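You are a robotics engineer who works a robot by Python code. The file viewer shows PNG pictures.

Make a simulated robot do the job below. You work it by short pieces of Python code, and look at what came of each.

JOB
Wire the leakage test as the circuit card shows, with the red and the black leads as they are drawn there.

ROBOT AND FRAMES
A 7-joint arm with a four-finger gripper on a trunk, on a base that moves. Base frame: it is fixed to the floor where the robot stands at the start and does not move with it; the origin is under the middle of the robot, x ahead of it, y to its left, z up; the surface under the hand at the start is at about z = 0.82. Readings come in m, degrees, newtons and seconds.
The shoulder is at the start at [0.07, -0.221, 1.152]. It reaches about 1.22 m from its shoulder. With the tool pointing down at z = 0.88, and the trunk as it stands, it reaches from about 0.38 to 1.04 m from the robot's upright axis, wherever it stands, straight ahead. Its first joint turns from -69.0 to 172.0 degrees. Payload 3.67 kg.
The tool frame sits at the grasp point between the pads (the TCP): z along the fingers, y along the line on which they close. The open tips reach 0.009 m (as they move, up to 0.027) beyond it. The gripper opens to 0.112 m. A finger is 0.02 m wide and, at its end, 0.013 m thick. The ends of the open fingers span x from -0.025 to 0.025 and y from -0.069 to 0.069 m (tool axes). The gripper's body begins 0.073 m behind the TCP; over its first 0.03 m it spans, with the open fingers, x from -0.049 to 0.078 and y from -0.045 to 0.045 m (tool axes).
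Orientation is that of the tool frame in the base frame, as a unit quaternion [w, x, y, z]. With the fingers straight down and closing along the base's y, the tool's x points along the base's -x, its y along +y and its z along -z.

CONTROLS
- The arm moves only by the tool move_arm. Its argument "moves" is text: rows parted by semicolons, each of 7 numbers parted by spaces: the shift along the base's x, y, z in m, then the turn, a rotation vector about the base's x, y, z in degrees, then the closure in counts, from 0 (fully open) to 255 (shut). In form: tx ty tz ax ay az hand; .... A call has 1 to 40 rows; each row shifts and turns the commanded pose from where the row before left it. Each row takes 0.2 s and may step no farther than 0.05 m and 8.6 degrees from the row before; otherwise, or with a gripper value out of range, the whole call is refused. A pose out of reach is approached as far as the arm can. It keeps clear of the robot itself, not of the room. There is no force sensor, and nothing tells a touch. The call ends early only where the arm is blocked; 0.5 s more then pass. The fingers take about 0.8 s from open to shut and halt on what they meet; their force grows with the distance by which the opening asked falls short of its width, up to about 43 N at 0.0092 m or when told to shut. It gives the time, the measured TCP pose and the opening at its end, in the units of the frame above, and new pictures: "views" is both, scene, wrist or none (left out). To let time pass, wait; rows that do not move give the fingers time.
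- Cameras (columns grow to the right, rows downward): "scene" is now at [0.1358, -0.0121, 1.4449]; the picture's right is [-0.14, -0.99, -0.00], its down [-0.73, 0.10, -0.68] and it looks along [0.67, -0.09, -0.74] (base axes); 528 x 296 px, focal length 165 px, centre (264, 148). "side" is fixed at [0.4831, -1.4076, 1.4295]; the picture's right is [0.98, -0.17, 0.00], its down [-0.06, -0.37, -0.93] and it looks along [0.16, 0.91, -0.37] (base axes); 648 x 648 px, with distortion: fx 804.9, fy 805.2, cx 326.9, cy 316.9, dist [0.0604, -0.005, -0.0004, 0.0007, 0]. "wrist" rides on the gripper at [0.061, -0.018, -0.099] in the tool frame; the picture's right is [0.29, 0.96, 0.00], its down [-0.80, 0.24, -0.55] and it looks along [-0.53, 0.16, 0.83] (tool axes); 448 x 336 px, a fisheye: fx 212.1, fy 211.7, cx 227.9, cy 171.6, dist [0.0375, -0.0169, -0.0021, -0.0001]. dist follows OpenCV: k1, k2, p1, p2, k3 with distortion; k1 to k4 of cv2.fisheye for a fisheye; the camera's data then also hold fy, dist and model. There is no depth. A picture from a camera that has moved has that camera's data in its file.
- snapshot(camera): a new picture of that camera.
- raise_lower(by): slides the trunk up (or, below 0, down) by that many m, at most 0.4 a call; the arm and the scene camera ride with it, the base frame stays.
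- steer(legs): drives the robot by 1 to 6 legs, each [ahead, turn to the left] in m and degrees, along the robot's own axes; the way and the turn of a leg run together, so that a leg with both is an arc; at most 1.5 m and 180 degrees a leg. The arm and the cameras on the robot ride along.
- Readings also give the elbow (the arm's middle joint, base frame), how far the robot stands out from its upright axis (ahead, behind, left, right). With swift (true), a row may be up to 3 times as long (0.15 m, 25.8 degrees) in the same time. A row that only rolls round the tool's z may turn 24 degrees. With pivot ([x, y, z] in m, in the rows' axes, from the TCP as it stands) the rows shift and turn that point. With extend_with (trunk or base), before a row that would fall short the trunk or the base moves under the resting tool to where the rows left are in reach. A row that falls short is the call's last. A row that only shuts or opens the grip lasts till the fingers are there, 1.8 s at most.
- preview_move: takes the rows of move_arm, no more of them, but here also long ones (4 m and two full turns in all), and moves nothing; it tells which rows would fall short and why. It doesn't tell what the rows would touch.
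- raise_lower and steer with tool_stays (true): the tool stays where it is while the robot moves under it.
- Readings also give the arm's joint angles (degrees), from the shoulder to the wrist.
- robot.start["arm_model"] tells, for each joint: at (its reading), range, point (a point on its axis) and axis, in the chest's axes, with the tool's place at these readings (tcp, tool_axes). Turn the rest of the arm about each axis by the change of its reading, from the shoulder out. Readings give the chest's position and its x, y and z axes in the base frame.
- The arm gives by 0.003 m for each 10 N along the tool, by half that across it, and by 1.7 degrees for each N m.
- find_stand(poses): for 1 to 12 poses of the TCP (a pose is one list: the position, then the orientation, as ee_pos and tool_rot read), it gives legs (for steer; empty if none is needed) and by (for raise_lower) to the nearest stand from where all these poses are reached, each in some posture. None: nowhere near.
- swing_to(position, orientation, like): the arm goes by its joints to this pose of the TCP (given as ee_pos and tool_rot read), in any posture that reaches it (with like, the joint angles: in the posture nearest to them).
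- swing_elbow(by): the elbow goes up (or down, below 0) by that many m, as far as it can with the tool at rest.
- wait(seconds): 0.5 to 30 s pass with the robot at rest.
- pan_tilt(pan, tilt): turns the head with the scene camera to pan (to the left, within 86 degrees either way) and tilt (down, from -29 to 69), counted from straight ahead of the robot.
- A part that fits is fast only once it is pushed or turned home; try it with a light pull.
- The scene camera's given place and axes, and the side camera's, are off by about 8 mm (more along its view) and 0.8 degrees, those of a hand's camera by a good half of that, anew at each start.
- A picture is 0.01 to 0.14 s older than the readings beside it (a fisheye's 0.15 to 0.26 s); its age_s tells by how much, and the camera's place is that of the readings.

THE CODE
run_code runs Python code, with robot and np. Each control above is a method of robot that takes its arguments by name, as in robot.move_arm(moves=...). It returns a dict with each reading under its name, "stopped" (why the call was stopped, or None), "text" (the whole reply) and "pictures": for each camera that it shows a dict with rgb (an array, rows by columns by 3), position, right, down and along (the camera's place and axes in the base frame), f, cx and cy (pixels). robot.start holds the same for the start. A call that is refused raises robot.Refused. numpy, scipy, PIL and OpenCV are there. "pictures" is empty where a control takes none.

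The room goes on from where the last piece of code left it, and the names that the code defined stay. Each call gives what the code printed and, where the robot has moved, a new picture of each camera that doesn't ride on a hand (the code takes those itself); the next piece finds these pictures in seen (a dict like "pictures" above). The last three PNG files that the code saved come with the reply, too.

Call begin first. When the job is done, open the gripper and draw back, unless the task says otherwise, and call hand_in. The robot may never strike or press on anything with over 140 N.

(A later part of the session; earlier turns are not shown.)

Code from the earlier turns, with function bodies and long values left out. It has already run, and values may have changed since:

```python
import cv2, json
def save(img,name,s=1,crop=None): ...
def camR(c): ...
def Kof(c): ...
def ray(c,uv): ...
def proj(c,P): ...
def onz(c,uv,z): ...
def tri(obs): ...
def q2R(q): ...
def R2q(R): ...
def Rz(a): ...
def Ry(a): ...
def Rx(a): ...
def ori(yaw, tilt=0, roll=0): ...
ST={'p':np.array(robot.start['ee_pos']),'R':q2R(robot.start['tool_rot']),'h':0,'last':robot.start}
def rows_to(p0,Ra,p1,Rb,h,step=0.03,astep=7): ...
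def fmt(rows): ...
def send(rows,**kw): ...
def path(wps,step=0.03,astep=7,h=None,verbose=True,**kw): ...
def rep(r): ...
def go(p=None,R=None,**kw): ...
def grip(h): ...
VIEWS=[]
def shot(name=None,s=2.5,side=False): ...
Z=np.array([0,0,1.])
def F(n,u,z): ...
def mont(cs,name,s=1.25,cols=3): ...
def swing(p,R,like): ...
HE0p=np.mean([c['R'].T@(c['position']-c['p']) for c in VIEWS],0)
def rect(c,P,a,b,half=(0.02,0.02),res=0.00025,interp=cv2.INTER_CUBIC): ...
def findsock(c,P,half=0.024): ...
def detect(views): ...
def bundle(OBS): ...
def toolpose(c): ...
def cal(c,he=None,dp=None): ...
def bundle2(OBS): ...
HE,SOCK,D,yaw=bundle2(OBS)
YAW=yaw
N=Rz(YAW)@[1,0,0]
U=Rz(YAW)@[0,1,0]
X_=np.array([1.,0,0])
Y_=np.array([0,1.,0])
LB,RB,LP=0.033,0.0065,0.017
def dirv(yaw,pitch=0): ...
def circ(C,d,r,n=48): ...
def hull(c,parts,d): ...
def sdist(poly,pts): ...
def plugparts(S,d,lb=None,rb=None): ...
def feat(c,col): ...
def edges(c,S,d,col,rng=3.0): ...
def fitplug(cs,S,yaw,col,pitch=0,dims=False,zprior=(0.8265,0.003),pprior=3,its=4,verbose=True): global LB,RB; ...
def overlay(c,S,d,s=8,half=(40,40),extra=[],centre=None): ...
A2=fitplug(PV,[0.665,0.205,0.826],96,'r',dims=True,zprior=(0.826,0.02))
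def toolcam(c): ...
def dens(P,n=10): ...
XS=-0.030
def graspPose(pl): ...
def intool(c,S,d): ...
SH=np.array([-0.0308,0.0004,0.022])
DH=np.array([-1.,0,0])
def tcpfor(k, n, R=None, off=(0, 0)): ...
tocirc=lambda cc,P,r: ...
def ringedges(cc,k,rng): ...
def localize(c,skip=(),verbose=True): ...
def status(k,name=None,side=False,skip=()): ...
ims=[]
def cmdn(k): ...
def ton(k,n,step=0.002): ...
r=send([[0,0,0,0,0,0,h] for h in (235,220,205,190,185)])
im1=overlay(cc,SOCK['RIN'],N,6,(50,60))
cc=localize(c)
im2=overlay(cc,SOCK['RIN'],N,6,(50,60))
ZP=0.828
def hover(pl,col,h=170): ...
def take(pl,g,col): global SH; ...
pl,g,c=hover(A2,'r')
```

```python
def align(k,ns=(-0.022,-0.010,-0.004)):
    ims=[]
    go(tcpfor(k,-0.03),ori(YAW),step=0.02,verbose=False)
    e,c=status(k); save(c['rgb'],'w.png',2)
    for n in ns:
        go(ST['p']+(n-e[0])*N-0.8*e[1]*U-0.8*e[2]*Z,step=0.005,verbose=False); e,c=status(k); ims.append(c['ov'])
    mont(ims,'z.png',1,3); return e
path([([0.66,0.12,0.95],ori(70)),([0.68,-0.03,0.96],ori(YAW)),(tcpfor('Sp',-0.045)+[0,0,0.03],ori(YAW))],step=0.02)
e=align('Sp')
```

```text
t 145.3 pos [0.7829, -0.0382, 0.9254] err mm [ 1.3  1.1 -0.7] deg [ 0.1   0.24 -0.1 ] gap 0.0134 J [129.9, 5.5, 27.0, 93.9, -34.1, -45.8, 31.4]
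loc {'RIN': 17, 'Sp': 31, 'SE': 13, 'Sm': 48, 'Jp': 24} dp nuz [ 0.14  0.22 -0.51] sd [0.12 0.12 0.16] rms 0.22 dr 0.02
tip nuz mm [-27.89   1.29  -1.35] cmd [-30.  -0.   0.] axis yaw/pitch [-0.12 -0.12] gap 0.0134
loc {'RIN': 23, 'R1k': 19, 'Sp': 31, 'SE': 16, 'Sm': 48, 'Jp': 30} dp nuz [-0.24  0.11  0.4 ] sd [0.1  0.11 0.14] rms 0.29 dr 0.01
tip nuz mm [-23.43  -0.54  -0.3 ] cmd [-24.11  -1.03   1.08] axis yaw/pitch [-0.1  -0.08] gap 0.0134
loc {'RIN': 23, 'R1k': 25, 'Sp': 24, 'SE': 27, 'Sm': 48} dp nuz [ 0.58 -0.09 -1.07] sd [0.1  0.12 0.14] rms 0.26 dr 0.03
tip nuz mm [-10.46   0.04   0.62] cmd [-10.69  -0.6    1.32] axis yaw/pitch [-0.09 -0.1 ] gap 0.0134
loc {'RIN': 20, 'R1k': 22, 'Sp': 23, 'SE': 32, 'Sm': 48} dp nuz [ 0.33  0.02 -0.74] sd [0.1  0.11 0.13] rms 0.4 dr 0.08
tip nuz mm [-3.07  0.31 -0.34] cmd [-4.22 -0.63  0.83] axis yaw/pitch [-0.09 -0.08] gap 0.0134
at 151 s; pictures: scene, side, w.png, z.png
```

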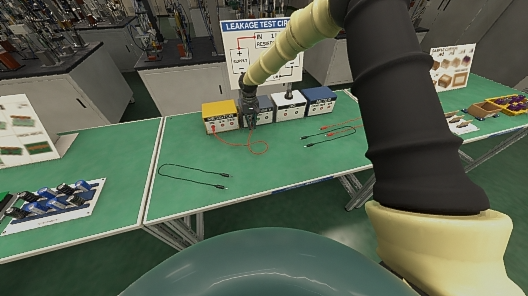

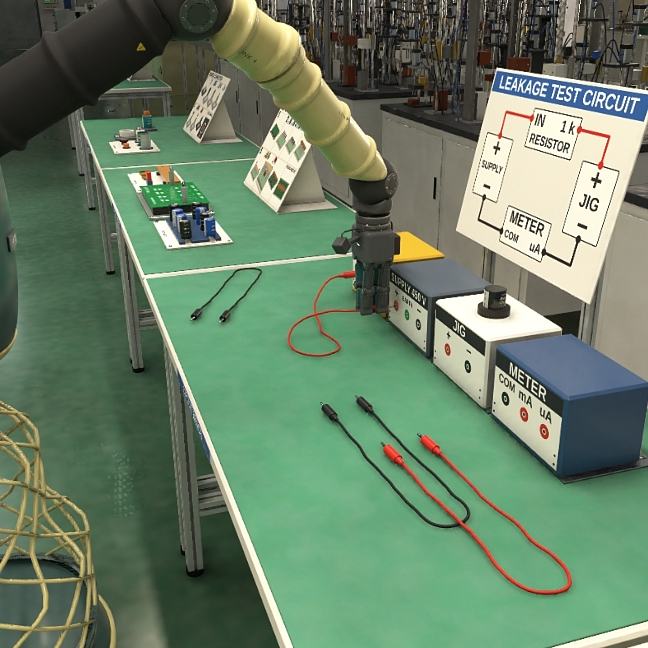

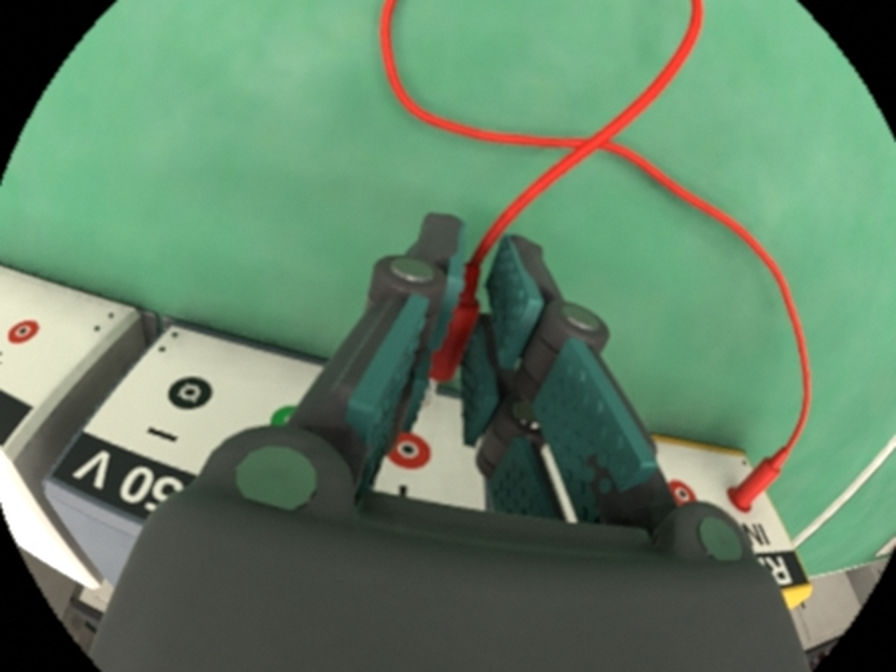

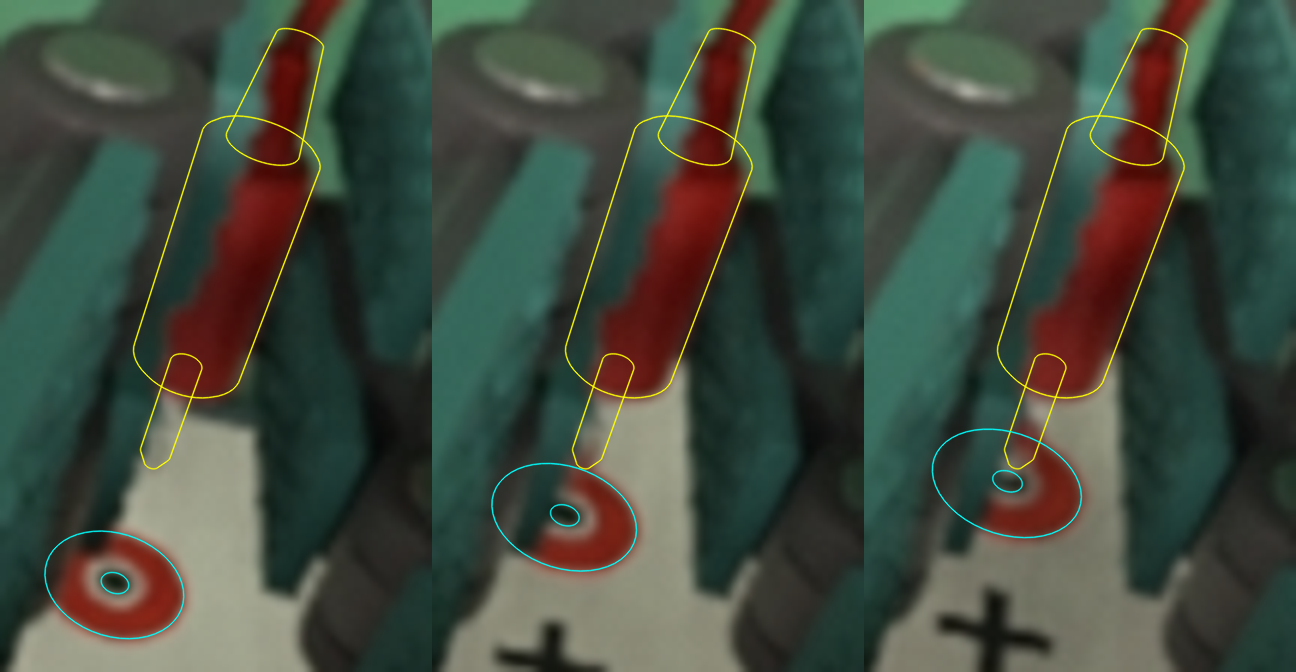

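```python
def push(k,e):
    ims=[]; lag0=cmdn(k)-e[0]
    go(ST['p']-0.7*e[1]*U-0.7*e[2]*Z+(0.001-e[0])*N,step=0.002,verbose=False); e,c=status(k)
    for i in range(9):
        go(ST['p']+0.003*N,step=0.0015,verbose=False); e,c=status(k); ims.append(c['ov'])
        lag=cmdn(k)-e[0]-lag0
        if lag>(0.0032 if e[0]<0.008 else 0.0052): break
    mont([ims[0],ims[len(ims)//2],ims[-1]],'z.png',1,3); return e
def release(k,e):
    home=e[0]
    ton(k,home-0.002); e1,_=status(k)
    ton(k,home+0.0035); e2,_=status(k)
    ton(k,home)
    r=send([[0,0,0,0,0,0,h] for h in (235,220,205,190,185)]); ST['h']=185; rep(r)
    c=shot(); cc=localize(c); im1=overlay(cc,SOCK[k],N,6,(50,60))
    go(ST['p']+[0,0,0.035],step=0.01,verbose=False); go(ST['p']-0.02*N+[0,0,0.03],step=0.015,verbose=False)
    c=shot(side=True); cc=localize(c); im2=overlay(cc,SOCK[k],N,6,(50,60))
    mont([im1,im2],'z2.png',0.8,2)
e=push('Sp',e)
```

```text
loc {'RIN': 23, 'R1k': 26, 'Sp': 16, 'SE': 34, 'Sm': 48} dp nuz [ 0.08  0.54 -0.11] sd [0.09 0.1  0.13] rms 0.33 dr 0.05
tip nuz mm [0.03 0.05 0.65] cmd [-0.16 -0.85  1.07] axis yaw/pitch [-0.05  0.02] gap 0.0134
loc {'RIN': 21, 'R1k': 25, 'Sp': 15, 'SE': 36, 'Sm': 48} dp nuz [ 0.32  0.29 -0.26] sd [0.09 0.1  0.13] rms 0.32 dr 0.07
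tip nuz mm [2.86 0.08 1.1 ] cmd [ 2.84 -0.85  1.07] axis yaw/pitch [-0.02  0.11] gap 0.0134
loc {'RIN': 22, 'R1k': 25, 'R10k': 11, 'SE': 39, 'Sm': 48} dp nuz [ 0.09 -0.47 -0.64] sd [0.09 0.12 0.12] rms 0.3 dr 0.07
tip nuz mm [6.41 0.18 1.21] cmd [ 5.84 -0.85  1.07] axis yaw/pitch [-0.05  0.08] gap 0.0134
loc {'RIN': 20, 'R1k': 24, 'R10k': 15, 'SE': 41, 'Sm': 48} dp nuz [-0.04  0.06 -0.74] sd [0.09 0.11 0.12] rms 0.31 dr 0.09
tip nuz mm [8.78 0.17 1.24] cmd [ 8.84 -0.85  1.07] axis yaw/pitch [ 0.06 -0.09] gap 0.0134
loc {'RIN': 23, 'R1k': 21, 'R10k': 17, 'SE': 42, 'Sm': 48} dp nuz [ 0.09 -0.08  0.17] sd [0.09 0.11 0.12] rms 0.34 dr 0.10
tip nuz mm [9.96 0.13 1.19] cmd [11.84 -0.85  1.07] axis yaw/pitch [-0.02 -0.05] gap 0.0134
loc {'RIN': 23, 'R1k': 25, 'R10k': 21, 'SE': 44, 'Sm': 48} dp nuz [ 0.54 -0.19  0.08] sd [0.09 0.11 0.12] rms 0.37 dr 0.08
tip nuz mm [11.21  0.12  1.16] cmd [14.84 -0.85  1.07] axis yaw/pitch [ 0.03 -0.19] gap 0.0134
loc {'RIN': 23, 'R1k': 26, 'R10k': 25, 'SE': 48, 'Sm': 48} dp nuz [ 0.48  0.02 -0.72] sd [0.08 0.1  0.11] rms 0.29 dr 0.09
tip nuz mm [15.43  0.09  1.17] cmd [17.84 -0.85  1.07] axis yaw/pitch [-0.   -0.19] gap 0.0134
loc {'RIN': 24, 'R1k': 25, 'R10k': 23, 'SE': 48, 'Sm': 48} dp nuz [ 0.41 -0.42 -0.88] sd [0.08 0.1  0.11] rms 0.31 dr 0.09
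tip nuz mm [15.48  0.09  1.11] cmd [20.84 -0.85  1.07] axis yaw/pitch [-0.11 -0.49] gap 0.0134
at 160 s; pictures: scene, side, z.png
```

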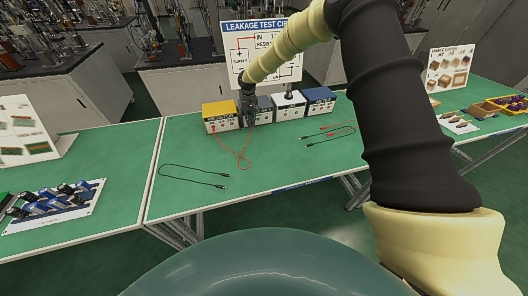

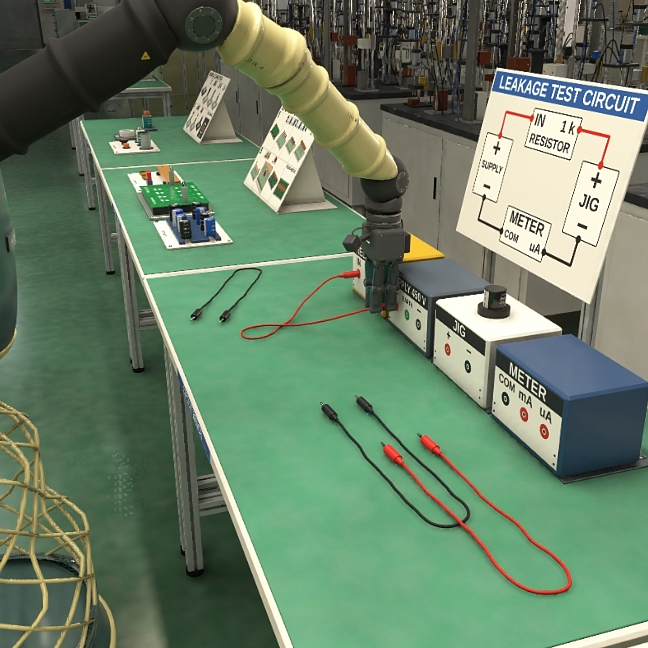

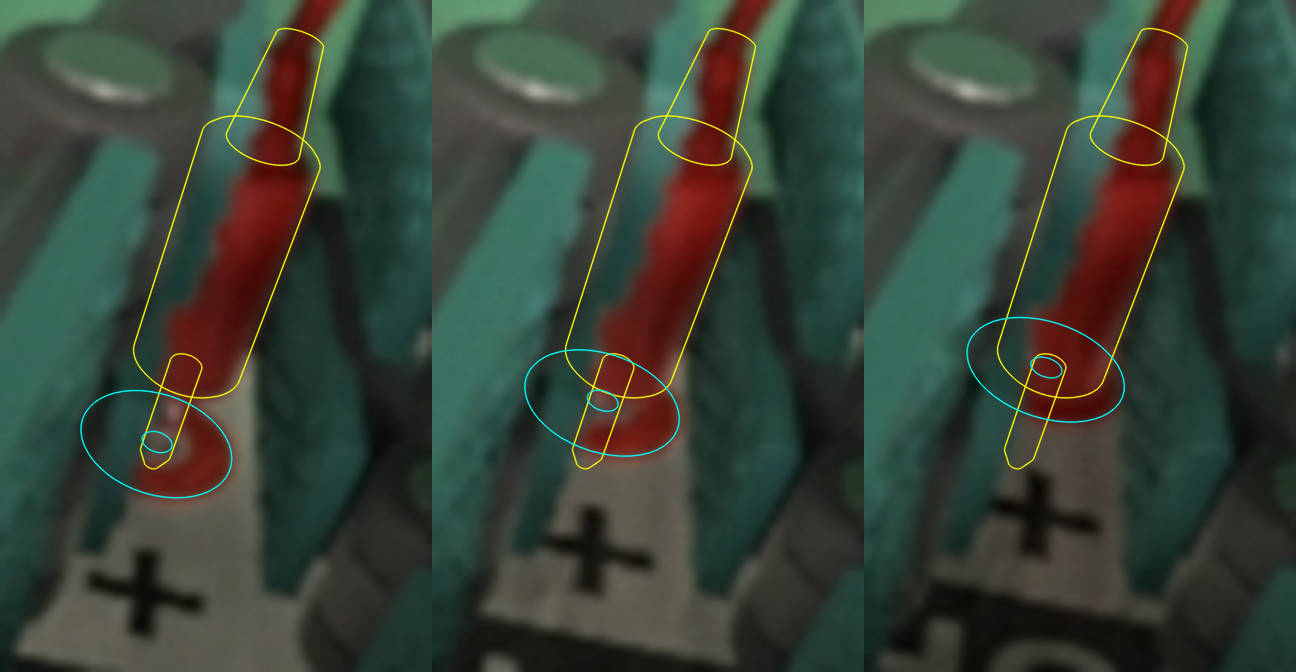

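```python
release('Sp',e)
```

```text
loc {'RIN': 24, 'R1k': 26, 'R10k': 25, 'SE': 48, 'Sm': 48} dp nuz [-0.15 -0.14 -0.26] sd [0.08 0.1  0.11] rms 0.32 dr 0.11
tip nuz mm [15.44  0.1   1.1 ] cmd [13.48 -0.85  1.07] axis yaw/pitch [-0.01  0.18] gap 0.0134
loc {'RIN': 22, 'R1k': 26, 'R10k': 23, 'SE': 48, 'Sm': 48} dp nuz [ 0.07  0.02 -0.56] sd [0.08 0.1  0.11] rms 0.31 dr 0.09
tip nuz mm [15.46  0.1   1.14] cmd [18.98 -0.85  1.07] axis yaw/pitch [-0.03 -0.21] gap 0.0134
t 165.8 pos [0.8425, -0.0318, 0.8961] err mm [ 0.9 -0.4 -1. ] deg [-0.13  0.22  0.01] gap 0.0306 J [123.2, 3.8, 27.3, 83.2, -33.5, -49.2, 28.0]
loc {'RIN': 20, 'R1k': 25, 'R10k': 16, 'SE': 25, 'Sm': 48} dp nuz [-0.27  0.7  -0.4 ] sd [0.08 0.13 0.12] rms 0.43 dr 0.09
loc {'R1k': 25, 'Sp': 28, 'Sm': 31, 'Jp': 23} dp nuz [ 0.51  0.93 -0.64] sd [0.17 0.17 0.2 ] rms 0.31 dr -0.00
at 169 s; pictures: scene, side, z2.png
```

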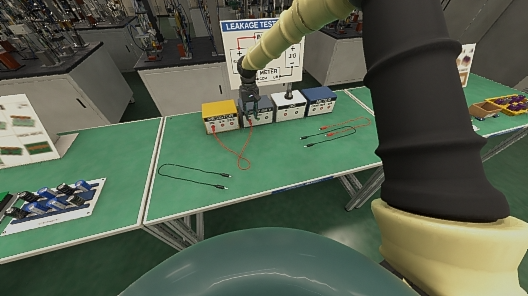

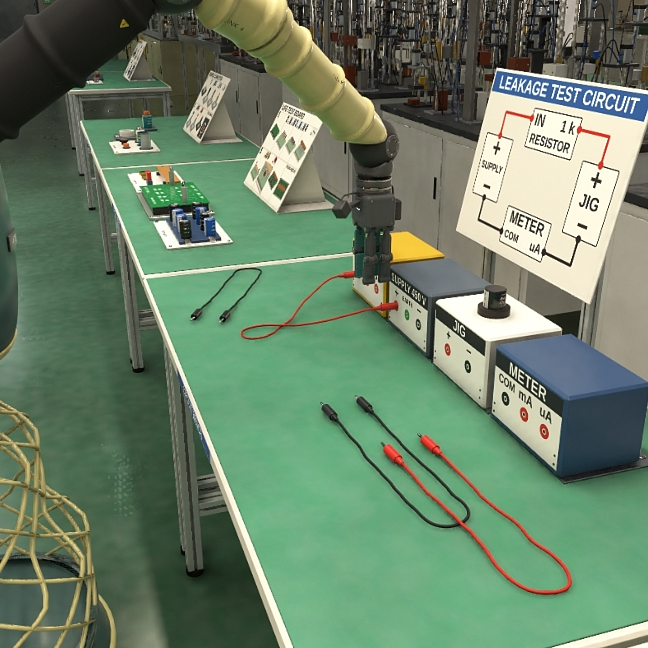

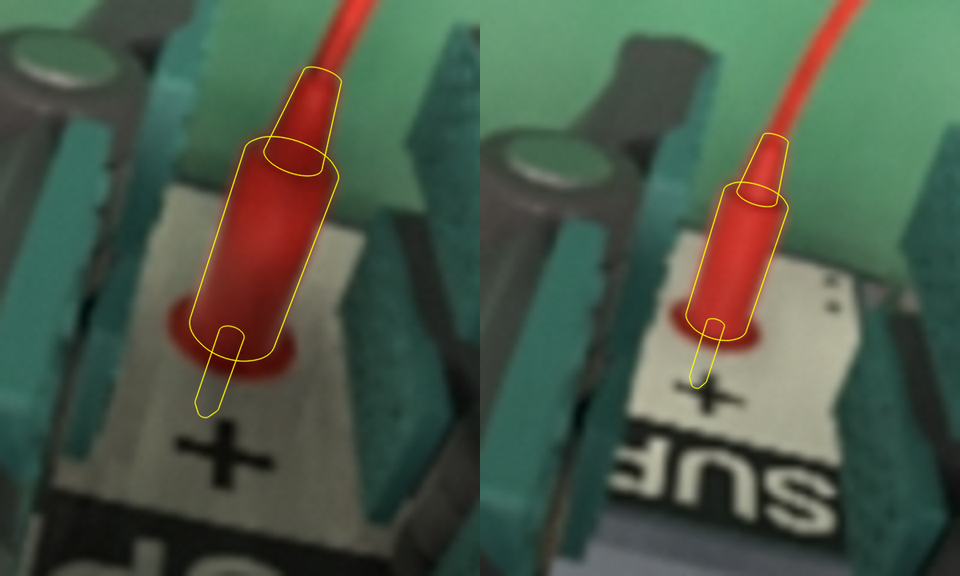

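```python
go([0.76,-0.20,1.0],ori(40),h=0,verbose=False)
go([0.78,-0.50,0.97],ori(100)); a=shot('w1.png',2)
go([0.78,-0.44,0.93],ori(100)); b=shot('w2.png',2)
def topdown(c,centre,half=(0.12,0.12),res=0.0003,z=ZP,name='t.png',tick=0.02):
    im,xs,ys=rect(cal(c),np.array([centre[0],centre[1],z]),X_,-Y_,half,res); im=im.copy()
    for x in np.arange(np.ceil((centre[0]-half[0])/tick)*tick,centre[0]+half[0],tick):
        u=int((x-centre[0]+half[0])/res); cv2.line(im,(u,0),(u,12),(255,255,255),1); cv2.putText(im,'%.2f'%x,(u-15,26),0,0.4,(255,255,255),1)
    for y in np.arange(np.ceil((centre[1]-half[1])/tick)*tick,centre[1]+half[1],tick):
        v=int((centre[1]+half[1]-y)/res); cv2.line(im,(0,v),(12,v),(255,255,255),1); cv2.putText(im,'%.2f'%y,(14,v+4),0,0.4,(255,255,255),1)
    save(im,name); print('px->x = %.4f + u*%.5f ; y = %.4f - v*%.5f'%(centre[0]-half[0],res,centre[1]+half[1],res))
topdown(b,(0.76,-0.40))
```

```text
t 174.0 pos [0.7775, -0.5017, 0.9704] err mm [-2.5 -1.7  0.4] deg [-0.15 -0.18 -0.02] gap 0.1122 J [133.4, 50.3, 27.5, 89.6, -61.4, -66.4, -81.5]
t 175.6 pos [0.7806, -0.4386, 0.9301] err mm [0.6 1.4 0.1] deg [-0.4  -0.12 -0.18] gap 0.1122 J [130.1, 46.5, 28.1, 93.1, -61.9, -61.5, -75.2]
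px->x = 0.6400 + u*0.00030 ; y = -0.2800 - v*0.00030
at 176 s; pictures: scene, side, w1.png, w2.png, t.png
```

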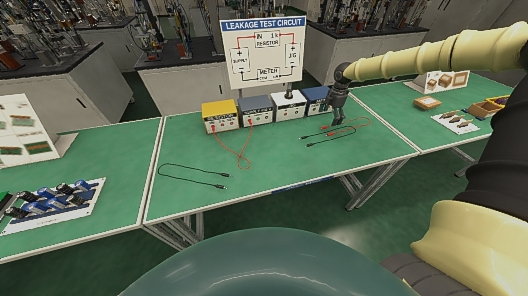

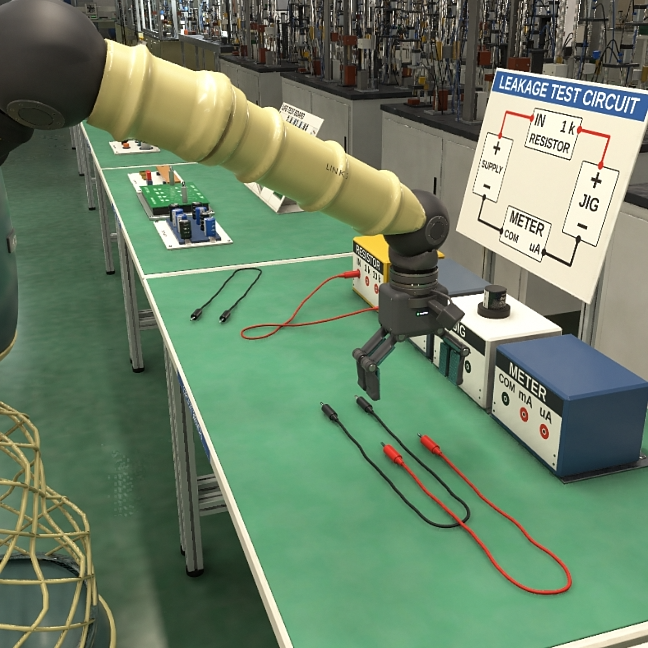

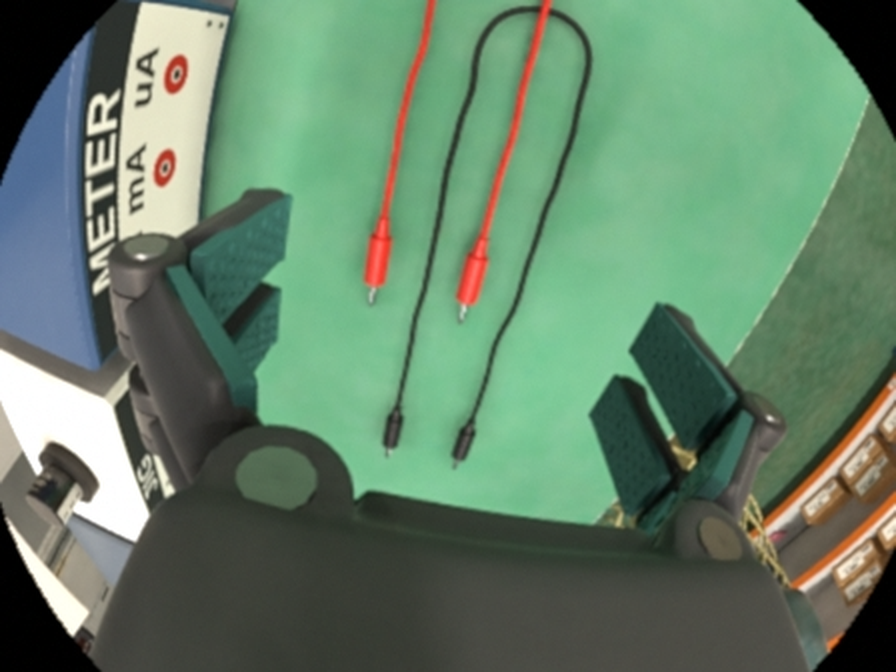

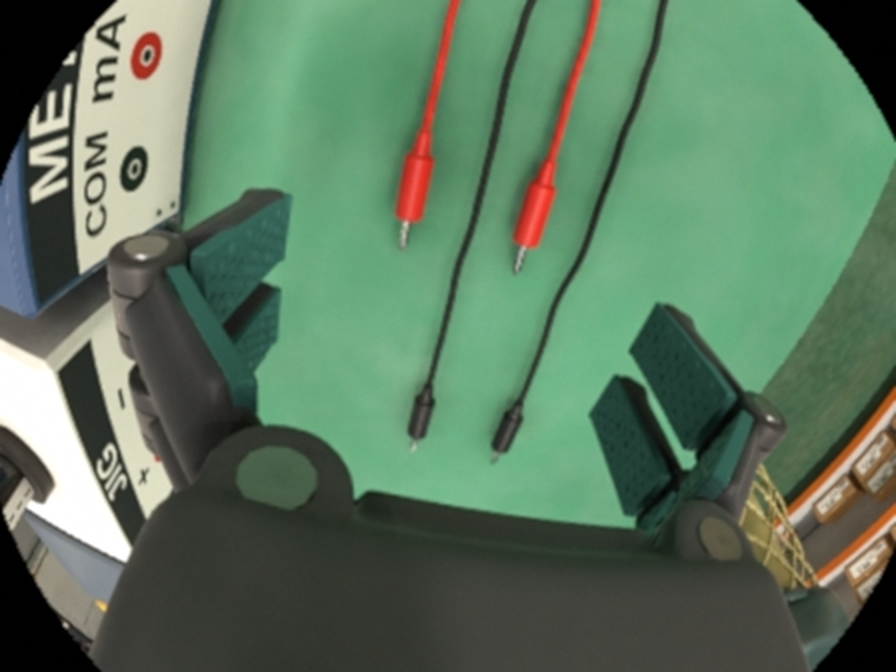

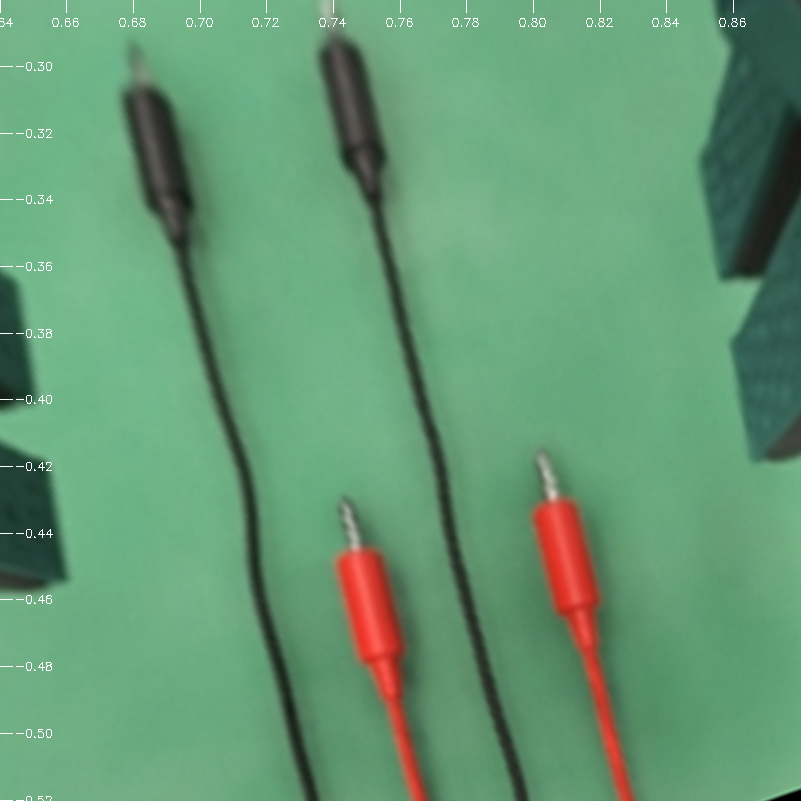

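```python
def freefit(c,col,S0=(-0.030,0,0.021)):
    cc=cal(c); S=cc['pt']+cc['Rt']@np.array(S0); d=cc['Rt']@DH; yaw=np.degrees(np.arctan2(d[1],d[0]))
    pl=fitplug([c],S,yaw,col,zprior=(S[2],0.05),pprior=0.05,verbose=False)
    return intool(c,pl[0],dirv(pl[1]))[0]
LB,RB=0.0315,0.0068
for c in VIEWS:
    if abs(c['gap']-0.037)<0.002 and c['p'][2]<0.87:
        z=c['p'][2]-0.828; print(c['id'],cal(c)['pt'][2].round(4),freefit(c,'r',(-0.030,0,z))*1000)
```

```text
31 0.8608 [-31.0943   2.3469  34.5385]
32 0.8501 [-31.0015  -0.7515  22.4214]
54 0.8619 [-30.3852   1.0425  36.5566]
55 0.849 [-31.3973   0.1164  23.4807]
at 176 s; pictures: none, as the robot has not moved
```

```python
BIAS={'r':0.00107,'k':None}
def take(pl,g,col,lift=0.05):
    global SH
    go(ST['p']+ST['R']@[g[0][0]-XS,g[0][1]*0.8,g[0][2]-0.0212],step=0.005,verbose=False); c=shot()
    pl=fitplug([c],pl[0],pl[1],col,zprior=(ZP,0.0003),pprior=0.5)
    G0=intool(c,pl[0],dirv(pl[1])); ff=freefit(c,col,G0[0]); print('in tool',G0,'free',ff*1000, cal(c)['pt'])
    im1=overlay(cal(c),pl[0],dirv(pl[1]),6,(36,56),centre=(224,170))
    z=G0[0][2]
    if BIAS[col] is not None: z=0.3*z+0.7*(ff[2]-BIAS[col])
    pc=HE0p+HE[:3]; Sx=pc+(G0[0]-pc)*(z-pc[2])/(G0[0][2]-pc[2])
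    r=send([[0,0,0,0,0,0,h] for h in (200,208,215,225,235,245,255,255)]); ST['h']=255; rep(r)
    SH=np.array([Sx[0],0.0003,Sx[2]]); print('SH',SH*1000)
    c=shot(); im2=overlay(toolcam(c),SH,DH,6,(36,56),centre=(224,170))
    go(ST['p']+[0,0,lift],step=0.012)
    c=shot('w2.png',2); im3=overlay(toolcam(c),SH,DH,6,(36,56),centre=(224,170))
    mont([im1,im2,im3],'z.png',1,3)
B1=fitplug([a,b],[0.7475,-0.4465,ZP],103,'r',zprior=(ZP,0.001))
pl,g,c=hover(B1,'r',h=190); save(c['rgb'],'w.png',2)
assert abs(g[0][1])<0.004 and abs(g[0][0]-XS)<0.004
take(pl,g,'r')
```

```text
plug S [ 0.7447 -0.445   0.8207] yaw 103.7 pitch 0.9 LB 0.0315 RB 0.0068 n [55, 70] rms px 0.31
plug S [ 0.7469 -0.4475  0.828 ] yaw 104.0 pitch -0.0 LB 0.0315 RB 0.0068 n [86] rms px 0.17
t 179.9 pos [0.7545, -0.4769, 0.8631] err mm [ 0.4 -0.3  1.9] deg [ 0.14  0.18 -0.31] gap 0.0287 J [126.9, 50.5, 26.2, 94.5, -66.0, -57.3, -79.9]
plug S [ 0.7472 -0.4473  0.828 ] yaw 103.8 pitch 0.0 LB 0.0315 RB 0.0068 n [95] rms px 0.13
in tool (array([-0.0304,  0.    ,  0.0349]), array([-1.    , -0.0002,  0.001 ]))
plug S [ 0.7464 -0.4482  0.8279] yaw 103.6 pitch 0.0 LB 0.0315 RB 0.0068 n [103] rms px 0.14
in tool (array([-0.0302,  0.0005,  0.0198]), array([-1.    , -0.0033,  0.0003])) free [-31.0408   0.6932  21.0559] [ 0.754  -0.4774  0.8477]
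t 184.2 pos [0.754, -0.4772, 0.8486] err mm [-0.  -1.   1.1] deg [ 0.05  0.25 -0.31] gap 0.014 J [125.7, 49.9, 25.9, 94.1, -66.0, -56.2, -79.8]
SH [-30.2962   0.3     19.9272]
t 186.3 pos [0.7552, -0.4768, 0.8972] err mm [ 1.2 -0.6 -0.3] deg [-0.11  0.23 -0.31] gap 0.014 J [129.9, 50.7, 26.3, 94.8, -65.1, -60.3, -80.2]
at 187 s; pictures: scene, side, w.png, w2.png, z.png
```

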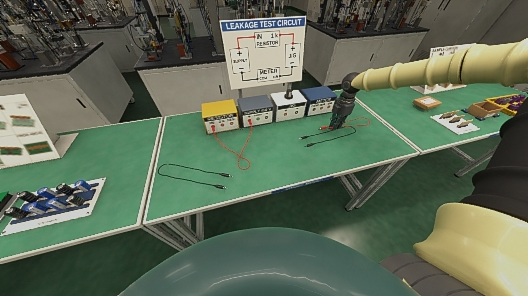

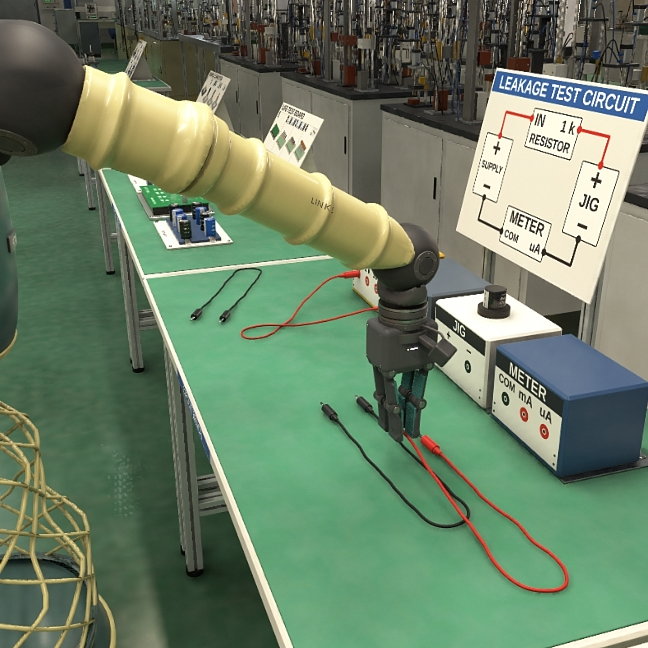

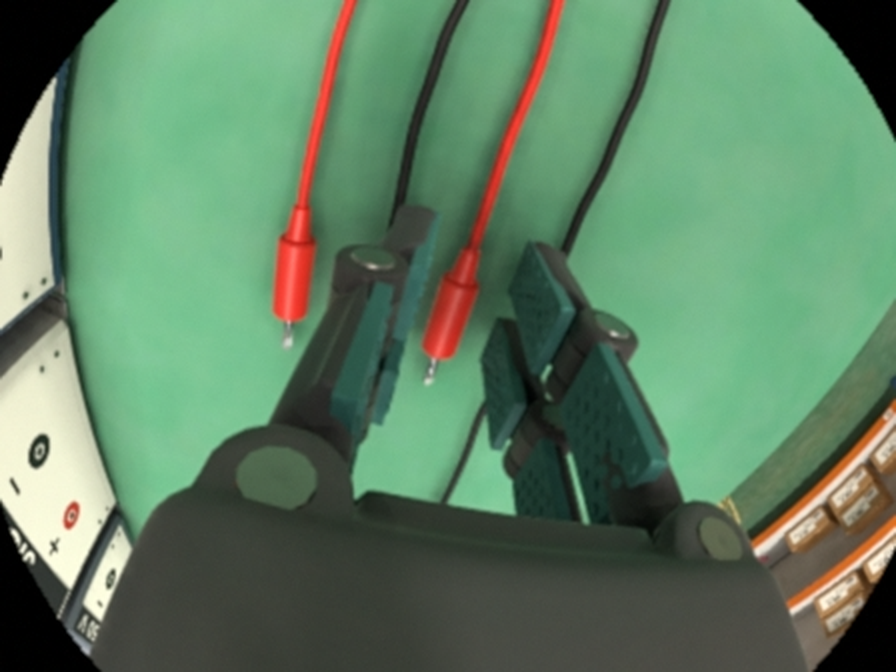

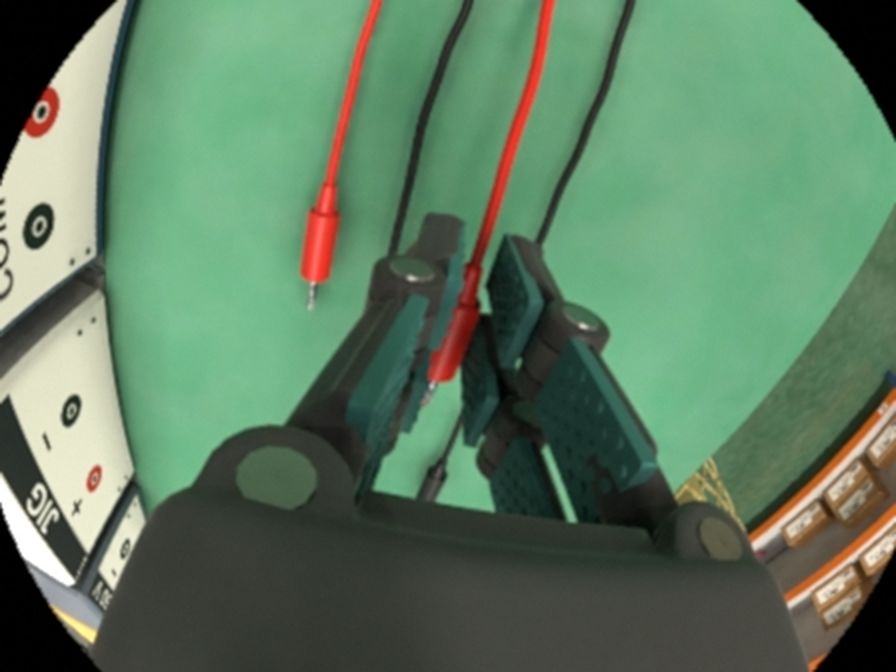

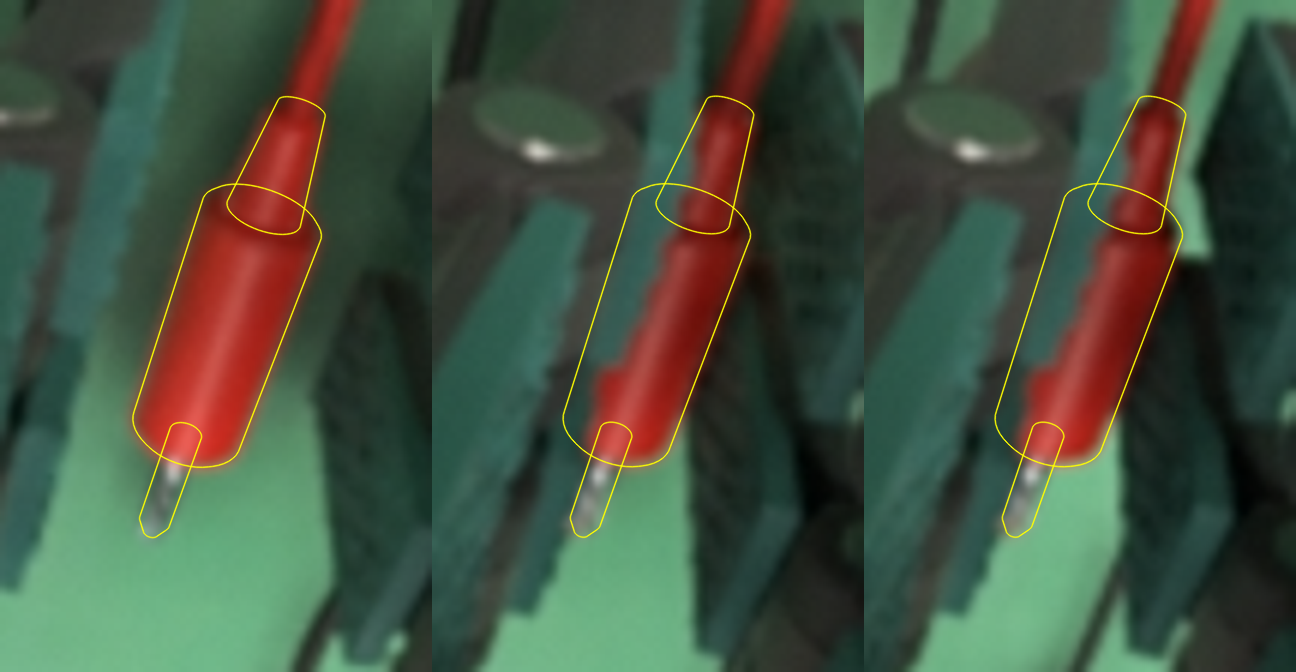

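```python
SH=SH+[0,0,0.0003]
path([([0.76,-0.45,0.96],None),([0.77,-0.30,0.96],ori(50)),(tcpfor('Jp',-0.04)+[0,0,0.03],ori(YAW))],step=0.02)
e=align('Jp')
```

```text
t 190.9 pos [0.8171, -0.2519, 0.9265] err mm [ 0.1 -0.5  1.3] deg [ 0.02 -0.34  0.01] gap 0.014 J [130.0, 22.2, 21.2, 92.1, -41.5, -49.4, 19.2]
loc {'SE': 28, 'Jp': 33, 'Jm': 39, 'COM': 48} dp nuz [-0.29 -0.3   0.04] sd [0.1  0.12 0.15] rms 0.21 dr 0.00
tip nuz mm [-29.1   -0.72   0.94] cmd [-30.   0.   0.] axis yaw/pitch [0.01 0.15] gap 0.014
loc {'Sp': 19, 'SE': 21, 'Jp': 30, 'Jm': 48, 'COM': 45} dp nuz [ 0.26  0.17 -0.85] sd [0.1  0.11 0.14] rms 0.23 dr 0.01
tip nuz mm [-22.     0.18  -0.25] cmd [-22.9    0.58  -0.75] axis yaw/pitch [0.03 0.15] gap 0.014
loc {'Sp': 23, 'SE': 25, 'Sm': 12, 'Jp': 26, 'Jm': 48, 'COM': 40} dp nuz [ 0.64 -1.03 -0.26] sd [0.08 0.1  0.12] rms 0.33 dr 0.07
tip nuz mm [-10.    -0.26   0.46] cmd [-10.91   0.43  -0.56] axis yaw/pitch [0.02 0.15] gap 0.014
loc {'Sp': 21, 'SE': 19, 'Sm': 15, 'Jp': 24, 'Jm': 48, 'COM': 39} dp nuz [-0.21  0.73  0.76] sd [0.08 0.09 0.12] rms 0.31 dr 0.06
tip nuz mm [-4.4   0.46 -0.24] cmd [-4.9   0.64 -0.93] axis yaw/pitch [0.05 0.17] gap 0.014
at 196 s; pictures: scene, side, w.png, z.png
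```

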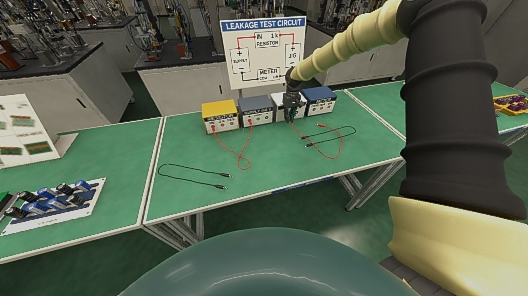

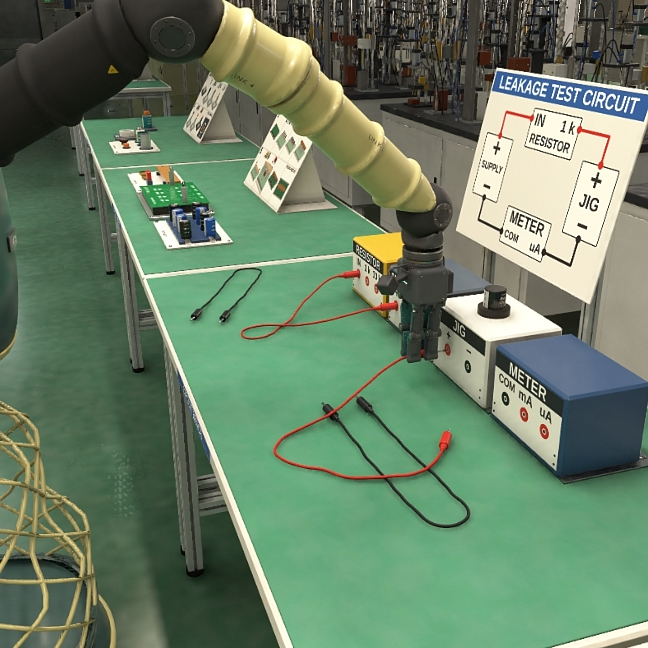

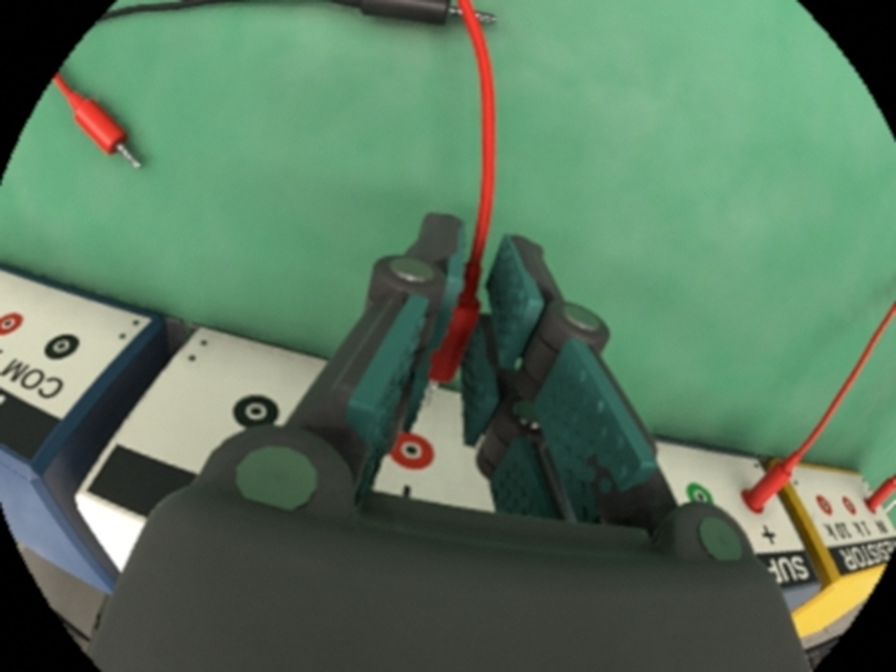

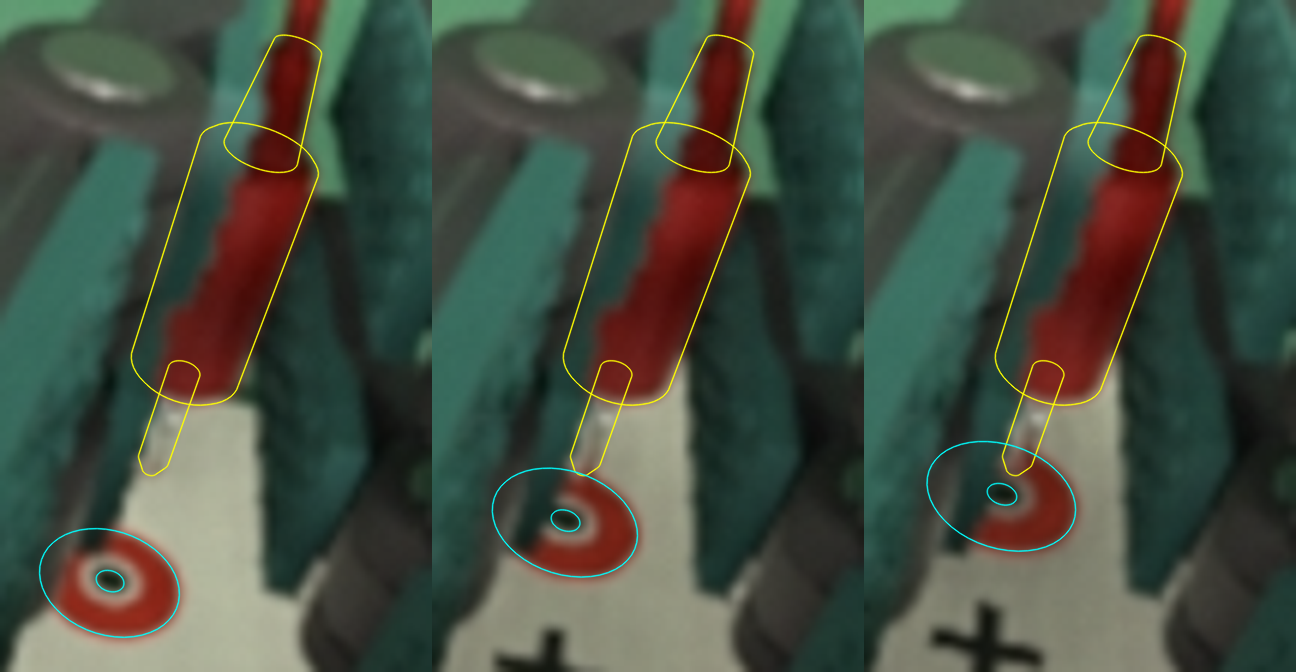

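```python
e=push('Jp',e)
if e[0]>0.0148: release('Jp',e)
```

```text
loc {'Sp': 26, 'SE': 21, 'Sm': 26, 'Jp': 22, 'Jm': 48, 'COM': 37} dp nuz [-0.14 -0.61 -0.1 ] sd [0.07 0.09 0.1 ] rms 0.43 dr 0.01
tip nuz mm [ 0.88 -0.03  0.24] cmd [ 0.5   0.32 -0.76] axis yaw/pitch [0.03 0.28] gap 0.014
loc {'Sp': 26, 'SE': 46, 'Sm': 35, 'Jm': 48, 'COM': 43} dp nuz [-1.1  -0.05 -0.65] sd [0.06 0.1  0.1 ] rms 0.29 dr 0.05
tip nuz mm [ 3.55 -0.01  0.79] cmd [ 3.5   0.32 -0.76] axis yaw/pitch [0.1 0.3] gap 0.014
loc {'Sp': 24, 'SE': 34, 'Sm': 37, 'Jp': 11, 'Jm': 48, 'COM': 42} dp nuz [-0.4   0.03  0.28] sd [0.06 0.09 0.1 ] rms 0.3 dr 0.04
tip nuz mm [ 5.21 -0.02  0.76] cmd [ 6.5   0.32 -0.76] axis yaw/pitch [0.01 0.24] gap 0.014
loc {'Sp': 24, 'SE': 24, 'Sm': 42, 'Jm': 48, 'COM': 37} dp nuz [0.51 0.14 0.42] sd [0.06 0.09 0.1 ] rms 0.28 dr 0.04
tip nuz mm [9.33 0.05 0.79] cmd [ 9.5   0.32 -0.76] axis yaw/pitch [0.04 0.33] gap 0.014
loc {'Sp': 22, 'SE': 25, 'Sm': 38, 'Jm': 48, 'COM': 36} dp nuz [0.02 0.57 0.64] sd [0.06 0.09 0.09] rms 0.27 dr 0.04
tip nuz mm [10.88  0.03  0.84] cmd [12.5   0.32 -0.76] axis yaw/pitch [0.08 0.16] gap 0.014
loc {'Sp': 26, 'SE': 43, 'Sm': 42, 'Jm': 48, 'COM': 38} dp nuz [ 0.26 -0.15  0.85] sd [0.06 0.09 0.09] rms 0.31 dr 0.06
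tip nuz mm [12.11  0.01  0.8 ] cmd [15.5   0.32 -0.76] axis yaw/pitch [0.12 0.07] gap 0.014
loc {'Sp': 26, 'SE': 28, 'Sm': 40, 'Jm': 48, 'COM': 34} dp nuz [ 0.75 -0.65  0.93] sd [0.06 0.09 0.09] rms 0.29 dr 0.07
tip nuz mm [15.95  0.03  0.82] cmd [18.5   0.32 -0.76] axis yaw/pitch [0.03 0.1 ] gap 0.014
loc {'Sp': 25, 'SE': 22, 'Sm': 33, 'Jm': 48, 'COM': 24} dp nuz [ 0.56  0.15 -0.13] sd [0.06 0.09 0.09] rms 0.28 dr 0.01
tip nuz mm [16.52  0.05  0.83] cmd [21.5   0.32 -0.76] axis yaw/pitch [ 0.   -0.09] gap 0.014
loc {'Sp': 26, 'SE': 42, 'Sm': 39, 'Jm': 48, 'COM': 36} dp nuz [ 0.12 -0.38  0.11] sd [0.06 0.09 0.09] rms 0.32 dr 0.07
tip nuz mm [16.53  0.05  0.81] cmd [14.52  0.32 -0.76] axis yaw/pitch [-0.07  0.31] gap 0.014
loc {'Sp': 25, 'SE': 23, 'Sm': 36, 'Jm': 48, 'COM': 29} dp nuz [ 0.68  0.63 -0.58] sd [0.06 0.09 0.09] rms 0.29 dr 0.04
tip nuz mm [16.5   0.07  0.8 ] cmd [20.02  0.32 -0.76] axis yaw/pitch [-0.   -0.04] gap 0.014
t 211.5 pos [0.8741, -0.2429, 0.8952] err mm [1.2 0.1 0.8] deg [-0.02  0.23 -0.22] gap 0.0302 J [122.8, 19.6, 23.4, 81.7, -39.5, -51.9, 16.1]
loc {'Sp': 23, 'SE': 30, 'Sm': 36, 'Jm': 48, 'COM': 31} dp nuz [-0.26  0.7  -0.05] sd [0.06 0.09 0.09] rms 0.31 dr 0.06
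loc {'SE': 10, 'Jp': 27, 'Jm': 39, 'COM': 11} dp nuz [-0.62  0.1  -0.62] sd [0.22 0.18 0.27] rms 0.5 dr -0.06
at 215 s; pictures: scene, side, z.png, z2.png
```

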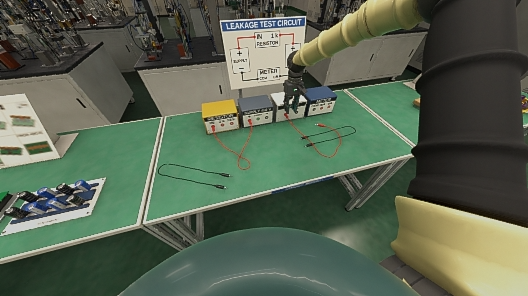

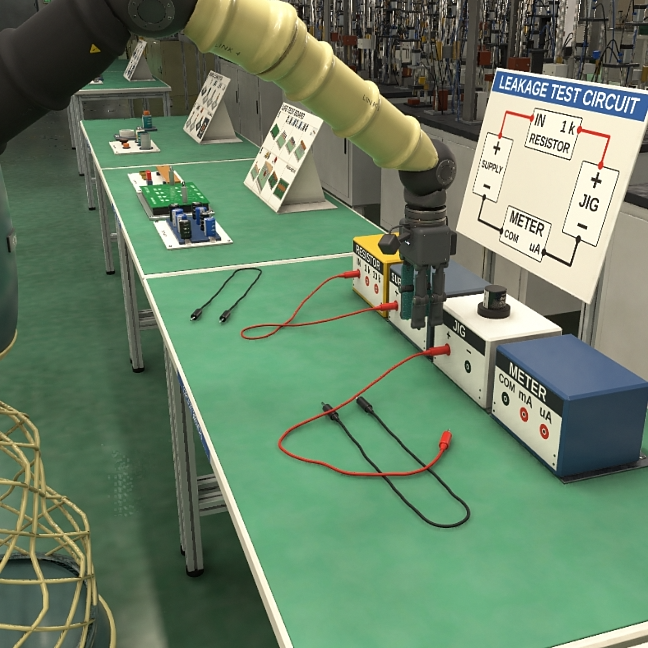

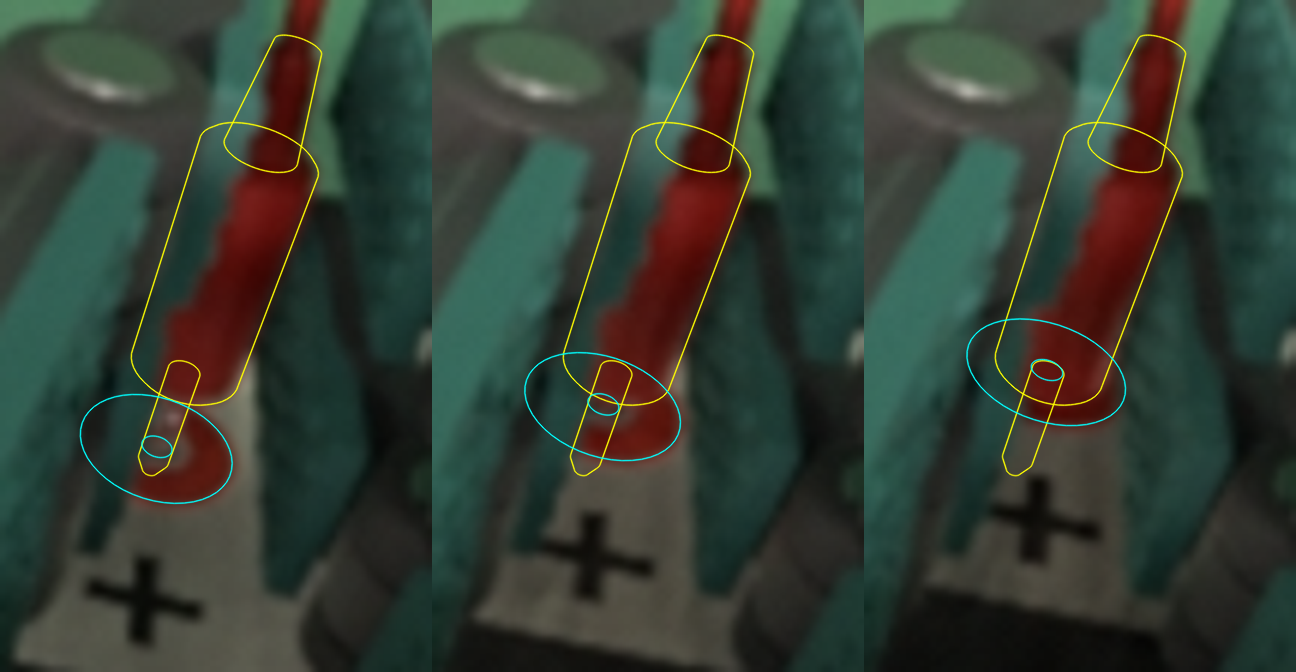

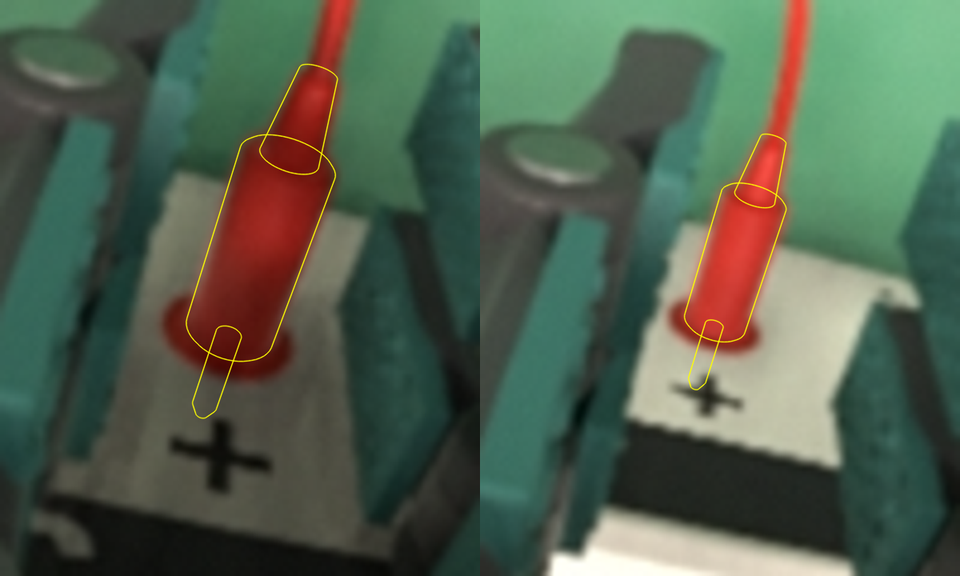

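```python
go([0.80,-0.33,0.99],ori(30),h=120,verbose=False)
go([0.81,-0.44,0.93],ori(55)); b=shot('w.png',2)
topdown(b,(0.80,-0.44),(0.1,0.1))
```

```text
t 217.5 pos [0.8103, -0.442, 0.9304] err mm [ 0.3 -2.   0.4] deg [-0.11  0.46  0.03] gap 0.0591 J [129.6, 40.7, 23.8, 87.6, -53.8, -59.1, -36.0]
px->x = 0.7000 + u*0.00030 ; y = -0.3400 - v*0.00030
at 218 s; pictures: scene, side, w.png, t.png
```

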